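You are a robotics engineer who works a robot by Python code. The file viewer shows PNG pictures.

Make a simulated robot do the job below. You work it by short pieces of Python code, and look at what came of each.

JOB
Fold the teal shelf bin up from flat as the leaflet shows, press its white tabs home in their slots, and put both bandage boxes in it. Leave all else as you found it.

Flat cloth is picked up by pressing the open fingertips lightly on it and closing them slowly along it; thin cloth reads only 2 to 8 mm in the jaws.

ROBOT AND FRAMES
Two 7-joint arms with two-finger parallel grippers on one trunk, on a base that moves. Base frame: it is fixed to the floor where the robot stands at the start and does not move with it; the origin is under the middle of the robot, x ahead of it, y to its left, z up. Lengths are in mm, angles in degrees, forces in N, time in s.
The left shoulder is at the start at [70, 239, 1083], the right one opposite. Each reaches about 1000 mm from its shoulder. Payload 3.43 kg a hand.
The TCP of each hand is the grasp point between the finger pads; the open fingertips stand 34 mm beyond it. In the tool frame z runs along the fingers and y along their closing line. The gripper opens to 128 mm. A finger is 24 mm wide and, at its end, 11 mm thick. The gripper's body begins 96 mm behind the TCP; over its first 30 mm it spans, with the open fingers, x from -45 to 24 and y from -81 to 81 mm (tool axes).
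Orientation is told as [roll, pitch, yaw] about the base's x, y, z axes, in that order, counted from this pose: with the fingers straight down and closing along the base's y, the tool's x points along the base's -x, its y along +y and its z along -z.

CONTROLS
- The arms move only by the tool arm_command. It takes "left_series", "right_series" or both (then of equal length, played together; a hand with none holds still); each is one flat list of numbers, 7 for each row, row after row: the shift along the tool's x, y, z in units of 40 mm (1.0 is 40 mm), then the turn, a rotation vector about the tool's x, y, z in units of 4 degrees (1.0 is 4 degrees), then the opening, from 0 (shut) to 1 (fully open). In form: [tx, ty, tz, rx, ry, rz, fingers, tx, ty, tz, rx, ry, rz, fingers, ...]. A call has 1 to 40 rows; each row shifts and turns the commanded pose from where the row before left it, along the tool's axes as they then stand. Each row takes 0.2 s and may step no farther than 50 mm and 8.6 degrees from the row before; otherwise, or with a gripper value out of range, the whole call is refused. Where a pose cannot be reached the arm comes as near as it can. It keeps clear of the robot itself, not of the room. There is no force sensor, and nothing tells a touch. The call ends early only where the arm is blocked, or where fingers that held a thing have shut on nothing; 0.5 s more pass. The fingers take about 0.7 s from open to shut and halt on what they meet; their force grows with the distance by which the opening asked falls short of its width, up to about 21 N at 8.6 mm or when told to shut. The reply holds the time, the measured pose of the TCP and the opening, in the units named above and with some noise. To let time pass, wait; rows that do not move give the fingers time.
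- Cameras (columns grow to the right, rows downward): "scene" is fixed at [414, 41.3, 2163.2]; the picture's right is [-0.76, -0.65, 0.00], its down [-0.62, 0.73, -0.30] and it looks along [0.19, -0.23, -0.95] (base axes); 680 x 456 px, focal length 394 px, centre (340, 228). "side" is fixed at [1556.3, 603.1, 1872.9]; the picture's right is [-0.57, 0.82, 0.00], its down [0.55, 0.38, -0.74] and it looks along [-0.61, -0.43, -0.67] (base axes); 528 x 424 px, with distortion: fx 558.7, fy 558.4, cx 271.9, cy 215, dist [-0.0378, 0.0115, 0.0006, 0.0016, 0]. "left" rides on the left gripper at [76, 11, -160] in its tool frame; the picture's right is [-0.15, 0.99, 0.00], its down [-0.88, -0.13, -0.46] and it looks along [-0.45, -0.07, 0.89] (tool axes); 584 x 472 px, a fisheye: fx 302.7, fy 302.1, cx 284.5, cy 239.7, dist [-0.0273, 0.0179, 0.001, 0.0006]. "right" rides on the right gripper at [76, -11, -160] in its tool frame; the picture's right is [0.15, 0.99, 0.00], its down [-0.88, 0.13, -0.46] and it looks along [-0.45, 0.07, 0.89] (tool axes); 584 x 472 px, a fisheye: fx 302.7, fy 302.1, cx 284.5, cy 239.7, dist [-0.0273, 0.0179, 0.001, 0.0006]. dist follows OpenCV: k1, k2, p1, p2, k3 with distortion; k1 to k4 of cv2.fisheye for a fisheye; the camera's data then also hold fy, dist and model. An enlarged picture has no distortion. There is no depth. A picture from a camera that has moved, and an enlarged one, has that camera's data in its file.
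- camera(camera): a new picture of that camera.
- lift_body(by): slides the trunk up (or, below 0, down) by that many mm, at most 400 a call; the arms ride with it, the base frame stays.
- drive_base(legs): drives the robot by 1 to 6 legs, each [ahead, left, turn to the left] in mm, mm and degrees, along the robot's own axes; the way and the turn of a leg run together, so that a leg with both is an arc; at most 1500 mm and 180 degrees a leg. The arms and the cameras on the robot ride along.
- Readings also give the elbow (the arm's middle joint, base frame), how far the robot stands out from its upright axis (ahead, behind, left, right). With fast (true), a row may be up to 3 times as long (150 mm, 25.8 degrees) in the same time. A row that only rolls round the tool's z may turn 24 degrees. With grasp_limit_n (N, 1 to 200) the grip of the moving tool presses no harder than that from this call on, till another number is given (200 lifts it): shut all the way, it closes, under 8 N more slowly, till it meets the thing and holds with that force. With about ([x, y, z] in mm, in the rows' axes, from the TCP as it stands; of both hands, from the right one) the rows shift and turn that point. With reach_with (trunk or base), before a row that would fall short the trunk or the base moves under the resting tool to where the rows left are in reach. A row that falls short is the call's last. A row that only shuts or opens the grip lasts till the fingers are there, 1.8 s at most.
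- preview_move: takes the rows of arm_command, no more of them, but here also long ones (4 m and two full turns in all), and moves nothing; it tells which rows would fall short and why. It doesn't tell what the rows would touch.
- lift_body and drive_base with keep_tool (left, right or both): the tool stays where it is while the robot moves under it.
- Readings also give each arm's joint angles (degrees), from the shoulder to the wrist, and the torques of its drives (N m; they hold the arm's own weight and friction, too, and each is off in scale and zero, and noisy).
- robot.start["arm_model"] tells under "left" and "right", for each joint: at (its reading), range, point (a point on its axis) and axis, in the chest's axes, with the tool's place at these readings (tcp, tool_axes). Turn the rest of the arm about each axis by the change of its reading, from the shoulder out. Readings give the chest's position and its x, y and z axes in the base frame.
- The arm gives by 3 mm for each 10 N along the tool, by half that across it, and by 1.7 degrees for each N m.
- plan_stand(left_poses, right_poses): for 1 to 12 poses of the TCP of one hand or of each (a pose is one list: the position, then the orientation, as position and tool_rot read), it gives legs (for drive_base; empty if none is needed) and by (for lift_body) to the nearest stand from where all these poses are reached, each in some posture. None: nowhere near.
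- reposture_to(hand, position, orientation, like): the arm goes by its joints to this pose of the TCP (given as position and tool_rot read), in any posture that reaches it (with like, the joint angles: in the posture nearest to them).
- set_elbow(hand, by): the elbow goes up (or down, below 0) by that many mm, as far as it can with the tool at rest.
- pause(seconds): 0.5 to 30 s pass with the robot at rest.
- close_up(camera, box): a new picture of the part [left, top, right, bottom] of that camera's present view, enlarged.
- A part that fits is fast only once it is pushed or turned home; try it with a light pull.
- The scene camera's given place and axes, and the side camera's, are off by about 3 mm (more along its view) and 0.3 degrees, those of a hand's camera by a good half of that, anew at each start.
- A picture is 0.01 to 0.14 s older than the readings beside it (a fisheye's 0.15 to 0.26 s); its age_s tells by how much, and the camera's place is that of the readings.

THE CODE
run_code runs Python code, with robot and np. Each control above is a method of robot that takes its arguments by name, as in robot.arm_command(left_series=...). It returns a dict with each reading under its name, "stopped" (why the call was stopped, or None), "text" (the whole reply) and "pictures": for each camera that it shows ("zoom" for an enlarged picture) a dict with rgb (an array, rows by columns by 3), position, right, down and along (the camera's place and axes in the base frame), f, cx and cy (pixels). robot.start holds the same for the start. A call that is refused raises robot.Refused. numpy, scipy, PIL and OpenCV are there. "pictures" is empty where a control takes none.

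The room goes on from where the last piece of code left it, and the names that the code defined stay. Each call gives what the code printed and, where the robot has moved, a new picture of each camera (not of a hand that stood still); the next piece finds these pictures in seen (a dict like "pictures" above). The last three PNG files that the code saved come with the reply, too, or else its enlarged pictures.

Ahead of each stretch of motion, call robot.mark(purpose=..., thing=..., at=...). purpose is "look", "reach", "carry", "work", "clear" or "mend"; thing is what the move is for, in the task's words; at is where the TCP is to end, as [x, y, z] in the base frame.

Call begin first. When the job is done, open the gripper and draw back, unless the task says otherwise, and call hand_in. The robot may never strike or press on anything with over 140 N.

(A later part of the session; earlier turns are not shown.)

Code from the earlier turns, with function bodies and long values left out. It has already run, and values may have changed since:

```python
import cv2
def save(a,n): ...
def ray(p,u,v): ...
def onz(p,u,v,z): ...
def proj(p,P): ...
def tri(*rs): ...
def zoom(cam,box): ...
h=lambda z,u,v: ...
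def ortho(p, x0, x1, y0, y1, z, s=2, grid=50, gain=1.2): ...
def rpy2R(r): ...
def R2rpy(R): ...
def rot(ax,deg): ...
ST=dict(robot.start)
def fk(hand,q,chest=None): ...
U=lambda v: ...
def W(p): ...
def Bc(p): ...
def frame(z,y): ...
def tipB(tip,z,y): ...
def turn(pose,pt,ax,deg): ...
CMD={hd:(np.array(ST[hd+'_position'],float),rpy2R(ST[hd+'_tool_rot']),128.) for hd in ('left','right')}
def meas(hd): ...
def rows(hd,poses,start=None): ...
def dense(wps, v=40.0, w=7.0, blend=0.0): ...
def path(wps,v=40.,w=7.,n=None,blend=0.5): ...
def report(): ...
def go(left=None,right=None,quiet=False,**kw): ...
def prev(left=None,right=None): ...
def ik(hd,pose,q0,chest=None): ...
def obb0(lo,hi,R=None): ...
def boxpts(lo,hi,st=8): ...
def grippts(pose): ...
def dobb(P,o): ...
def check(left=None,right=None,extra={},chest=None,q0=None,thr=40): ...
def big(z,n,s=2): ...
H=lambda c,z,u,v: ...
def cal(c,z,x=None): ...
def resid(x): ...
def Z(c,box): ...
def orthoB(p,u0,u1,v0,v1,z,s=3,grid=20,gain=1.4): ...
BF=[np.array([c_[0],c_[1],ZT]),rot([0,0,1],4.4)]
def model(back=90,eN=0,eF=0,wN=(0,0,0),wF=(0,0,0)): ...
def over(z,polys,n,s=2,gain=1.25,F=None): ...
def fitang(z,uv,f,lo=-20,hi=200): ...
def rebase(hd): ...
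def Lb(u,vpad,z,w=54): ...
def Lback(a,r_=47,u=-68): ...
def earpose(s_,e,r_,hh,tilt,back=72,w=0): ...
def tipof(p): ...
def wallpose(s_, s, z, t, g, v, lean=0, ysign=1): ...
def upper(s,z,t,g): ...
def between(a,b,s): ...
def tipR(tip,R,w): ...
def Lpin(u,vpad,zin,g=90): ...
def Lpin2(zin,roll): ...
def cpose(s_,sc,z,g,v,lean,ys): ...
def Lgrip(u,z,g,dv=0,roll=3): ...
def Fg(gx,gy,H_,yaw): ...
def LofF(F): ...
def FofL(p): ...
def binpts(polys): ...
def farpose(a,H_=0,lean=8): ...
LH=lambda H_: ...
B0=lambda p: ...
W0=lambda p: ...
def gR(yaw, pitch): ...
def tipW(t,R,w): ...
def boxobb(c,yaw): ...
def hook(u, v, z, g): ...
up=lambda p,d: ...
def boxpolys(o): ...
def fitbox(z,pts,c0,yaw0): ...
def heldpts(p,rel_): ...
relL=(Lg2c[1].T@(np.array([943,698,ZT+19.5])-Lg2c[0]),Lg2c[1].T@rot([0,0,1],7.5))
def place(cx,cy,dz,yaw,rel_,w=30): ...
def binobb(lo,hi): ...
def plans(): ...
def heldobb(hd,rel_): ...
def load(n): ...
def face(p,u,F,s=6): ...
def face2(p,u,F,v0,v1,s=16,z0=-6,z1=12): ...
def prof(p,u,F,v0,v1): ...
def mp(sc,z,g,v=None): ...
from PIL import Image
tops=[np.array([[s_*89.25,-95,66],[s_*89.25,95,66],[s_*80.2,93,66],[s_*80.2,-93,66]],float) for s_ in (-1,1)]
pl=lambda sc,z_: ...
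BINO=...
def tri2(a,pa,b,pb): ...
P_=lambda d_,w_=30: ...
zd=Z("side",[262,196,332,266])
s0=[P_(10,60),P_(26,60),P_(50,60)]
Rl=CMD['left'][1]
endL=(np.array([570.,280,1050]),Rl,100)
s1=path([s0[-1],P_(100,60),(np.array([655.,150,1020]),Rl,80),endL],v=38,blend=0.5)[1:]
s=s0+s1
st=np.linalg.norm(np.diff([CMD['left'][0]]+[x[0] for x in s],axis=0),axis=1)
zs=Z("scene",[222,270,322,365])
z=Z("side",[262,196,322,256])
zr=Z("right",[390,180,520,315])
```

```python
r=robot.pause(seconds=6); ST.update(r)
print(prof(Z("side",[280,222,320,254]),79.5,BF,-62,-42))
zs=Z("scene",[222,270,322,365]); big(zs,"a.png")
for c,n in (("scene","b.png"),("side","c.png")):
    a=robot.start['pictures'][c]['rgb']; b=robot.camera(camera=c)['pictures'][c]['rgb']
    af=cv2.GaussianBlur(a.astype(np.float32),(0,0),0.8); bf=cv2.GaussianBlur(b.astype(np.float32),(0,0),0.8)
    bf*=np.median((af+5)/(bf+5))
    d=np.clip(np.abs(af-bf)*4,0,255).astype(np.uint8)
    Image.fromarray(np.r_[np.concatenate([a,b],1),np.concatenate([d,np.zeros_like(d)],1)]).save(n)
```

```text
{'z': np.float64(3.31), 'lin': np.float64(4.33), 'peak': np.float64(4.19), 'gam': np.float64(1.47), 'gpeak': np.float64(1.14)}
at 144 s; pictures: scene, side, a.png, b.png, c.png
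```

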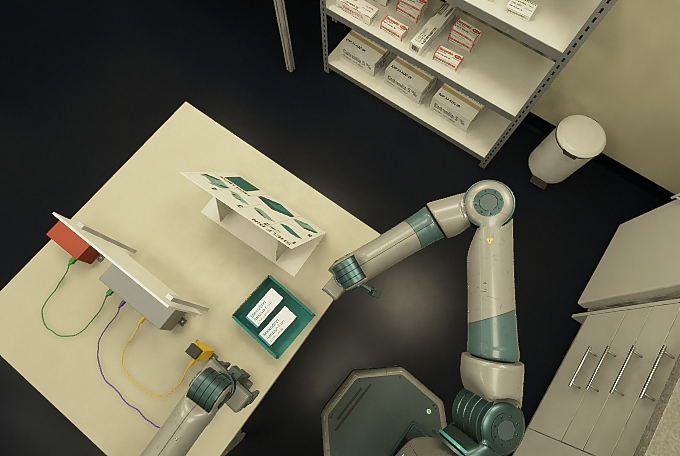

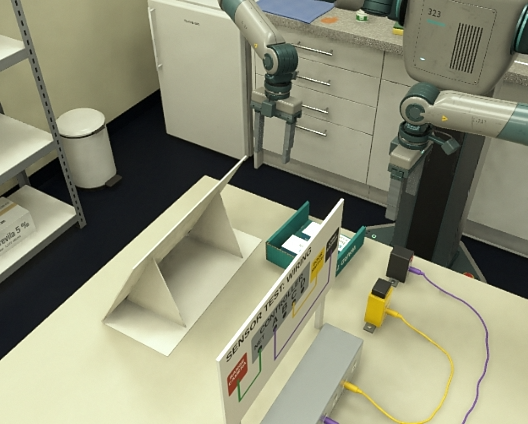

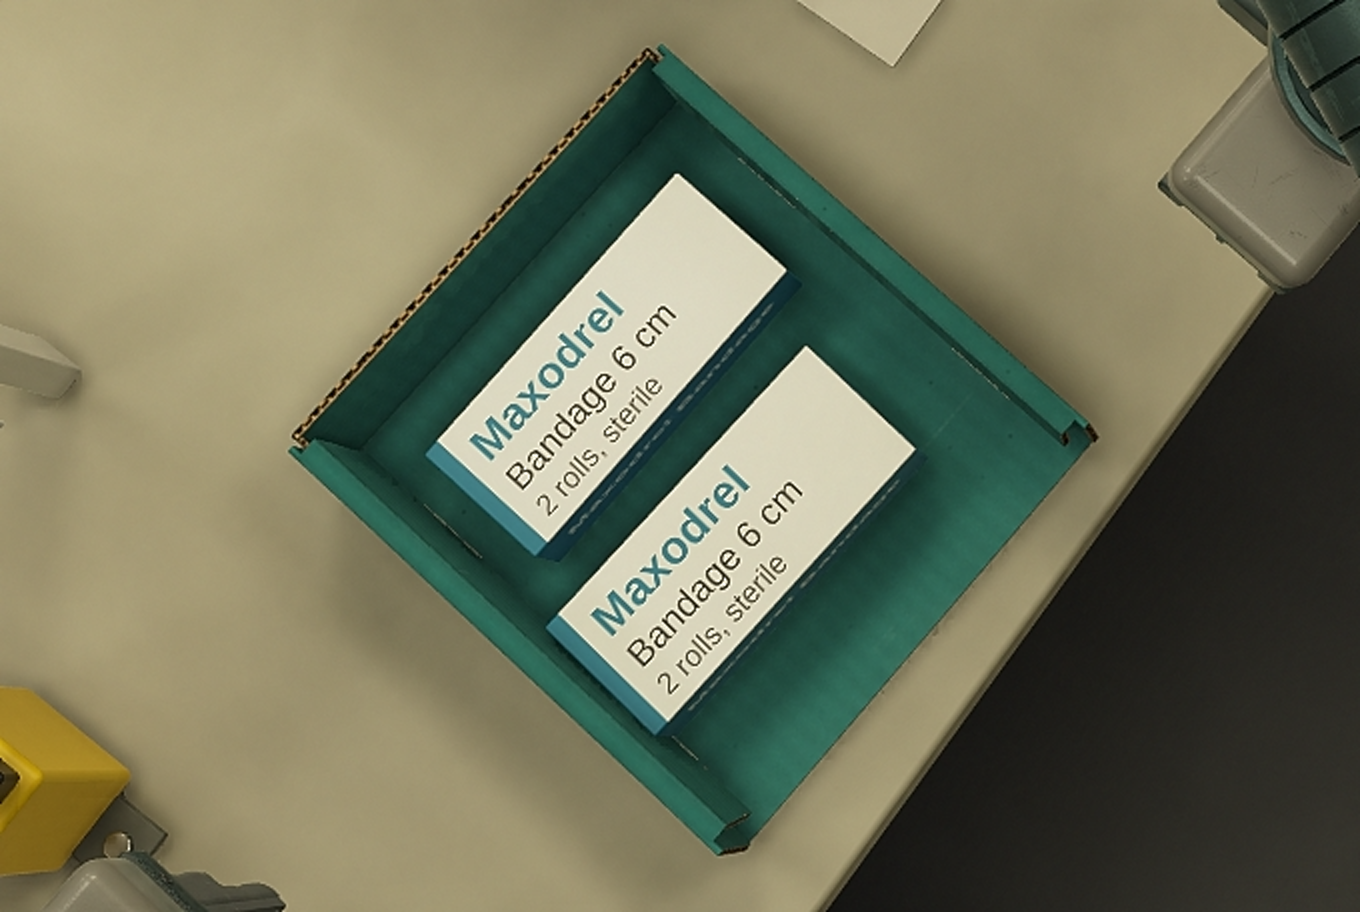

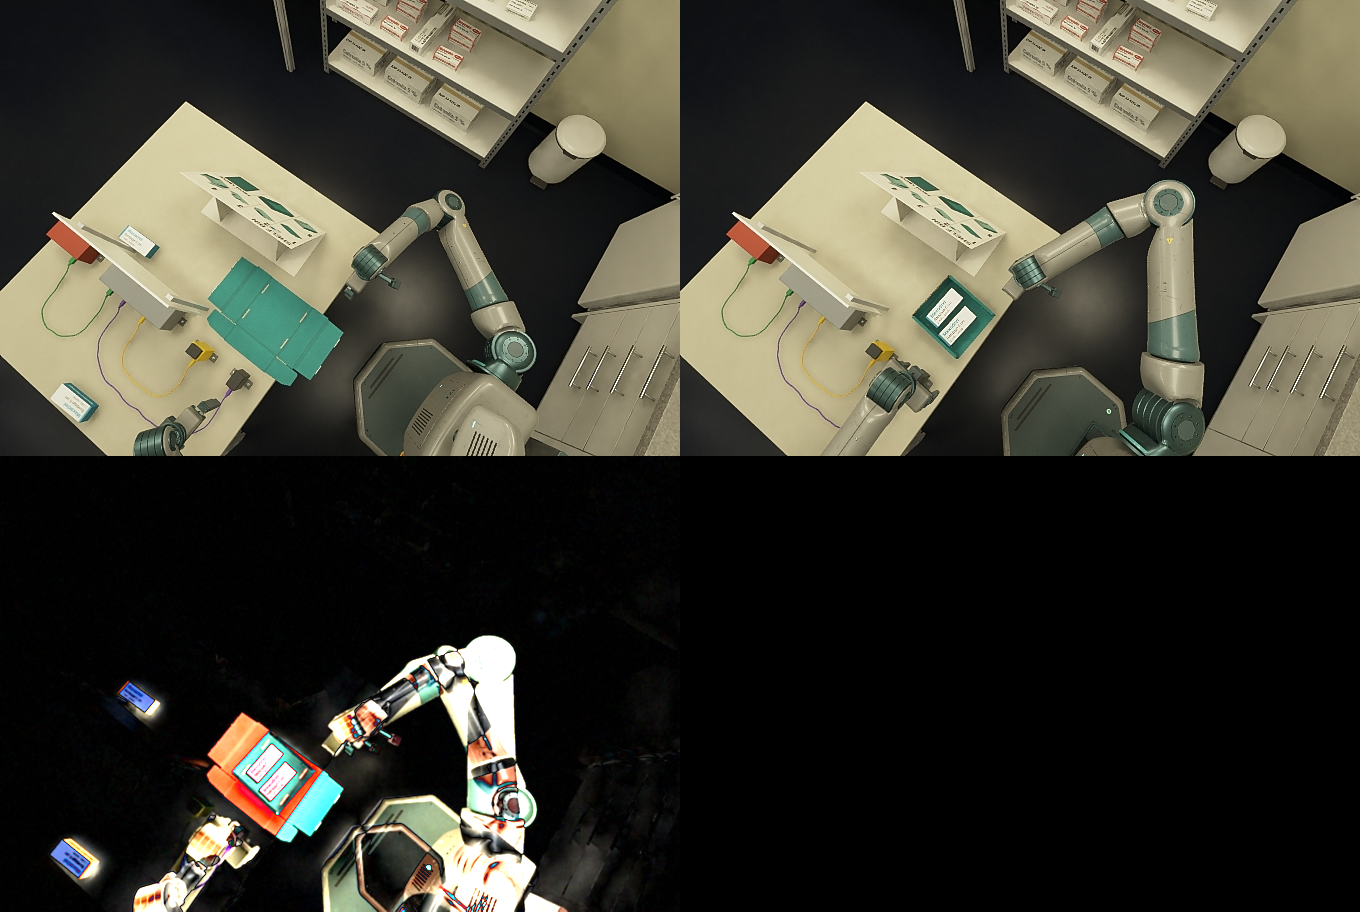

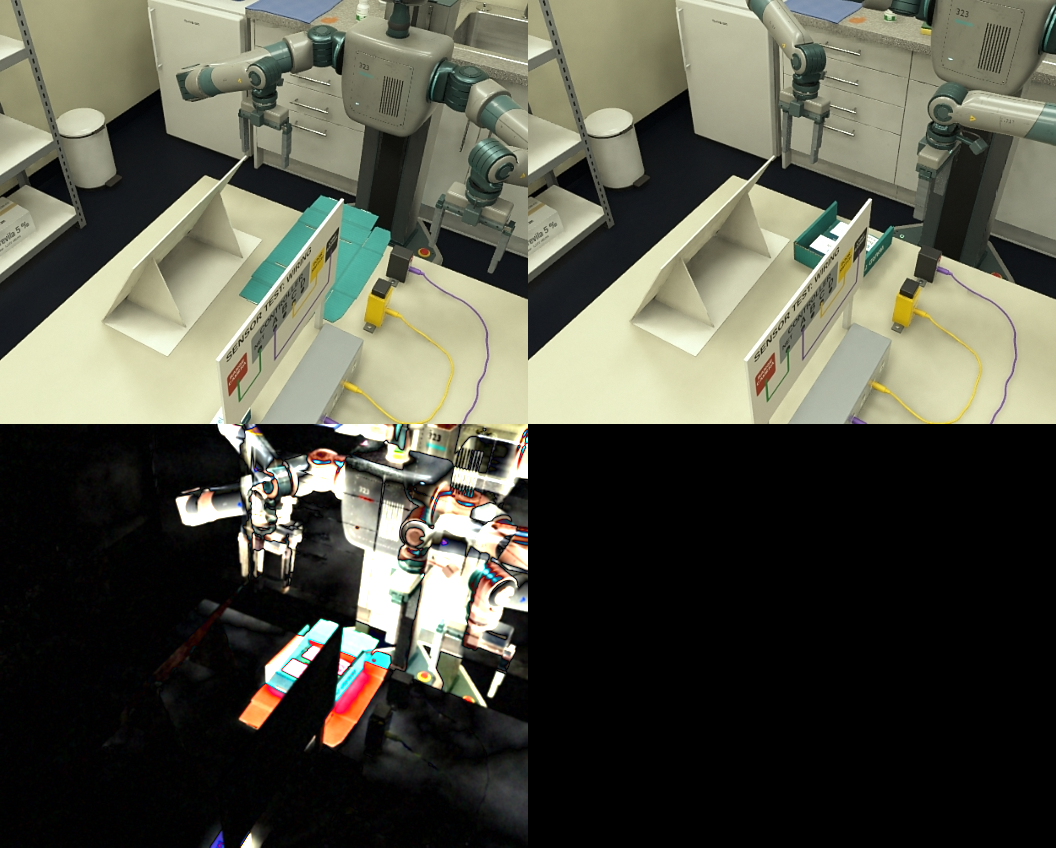

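Request:
hand_in()

```text
Handed in.
```

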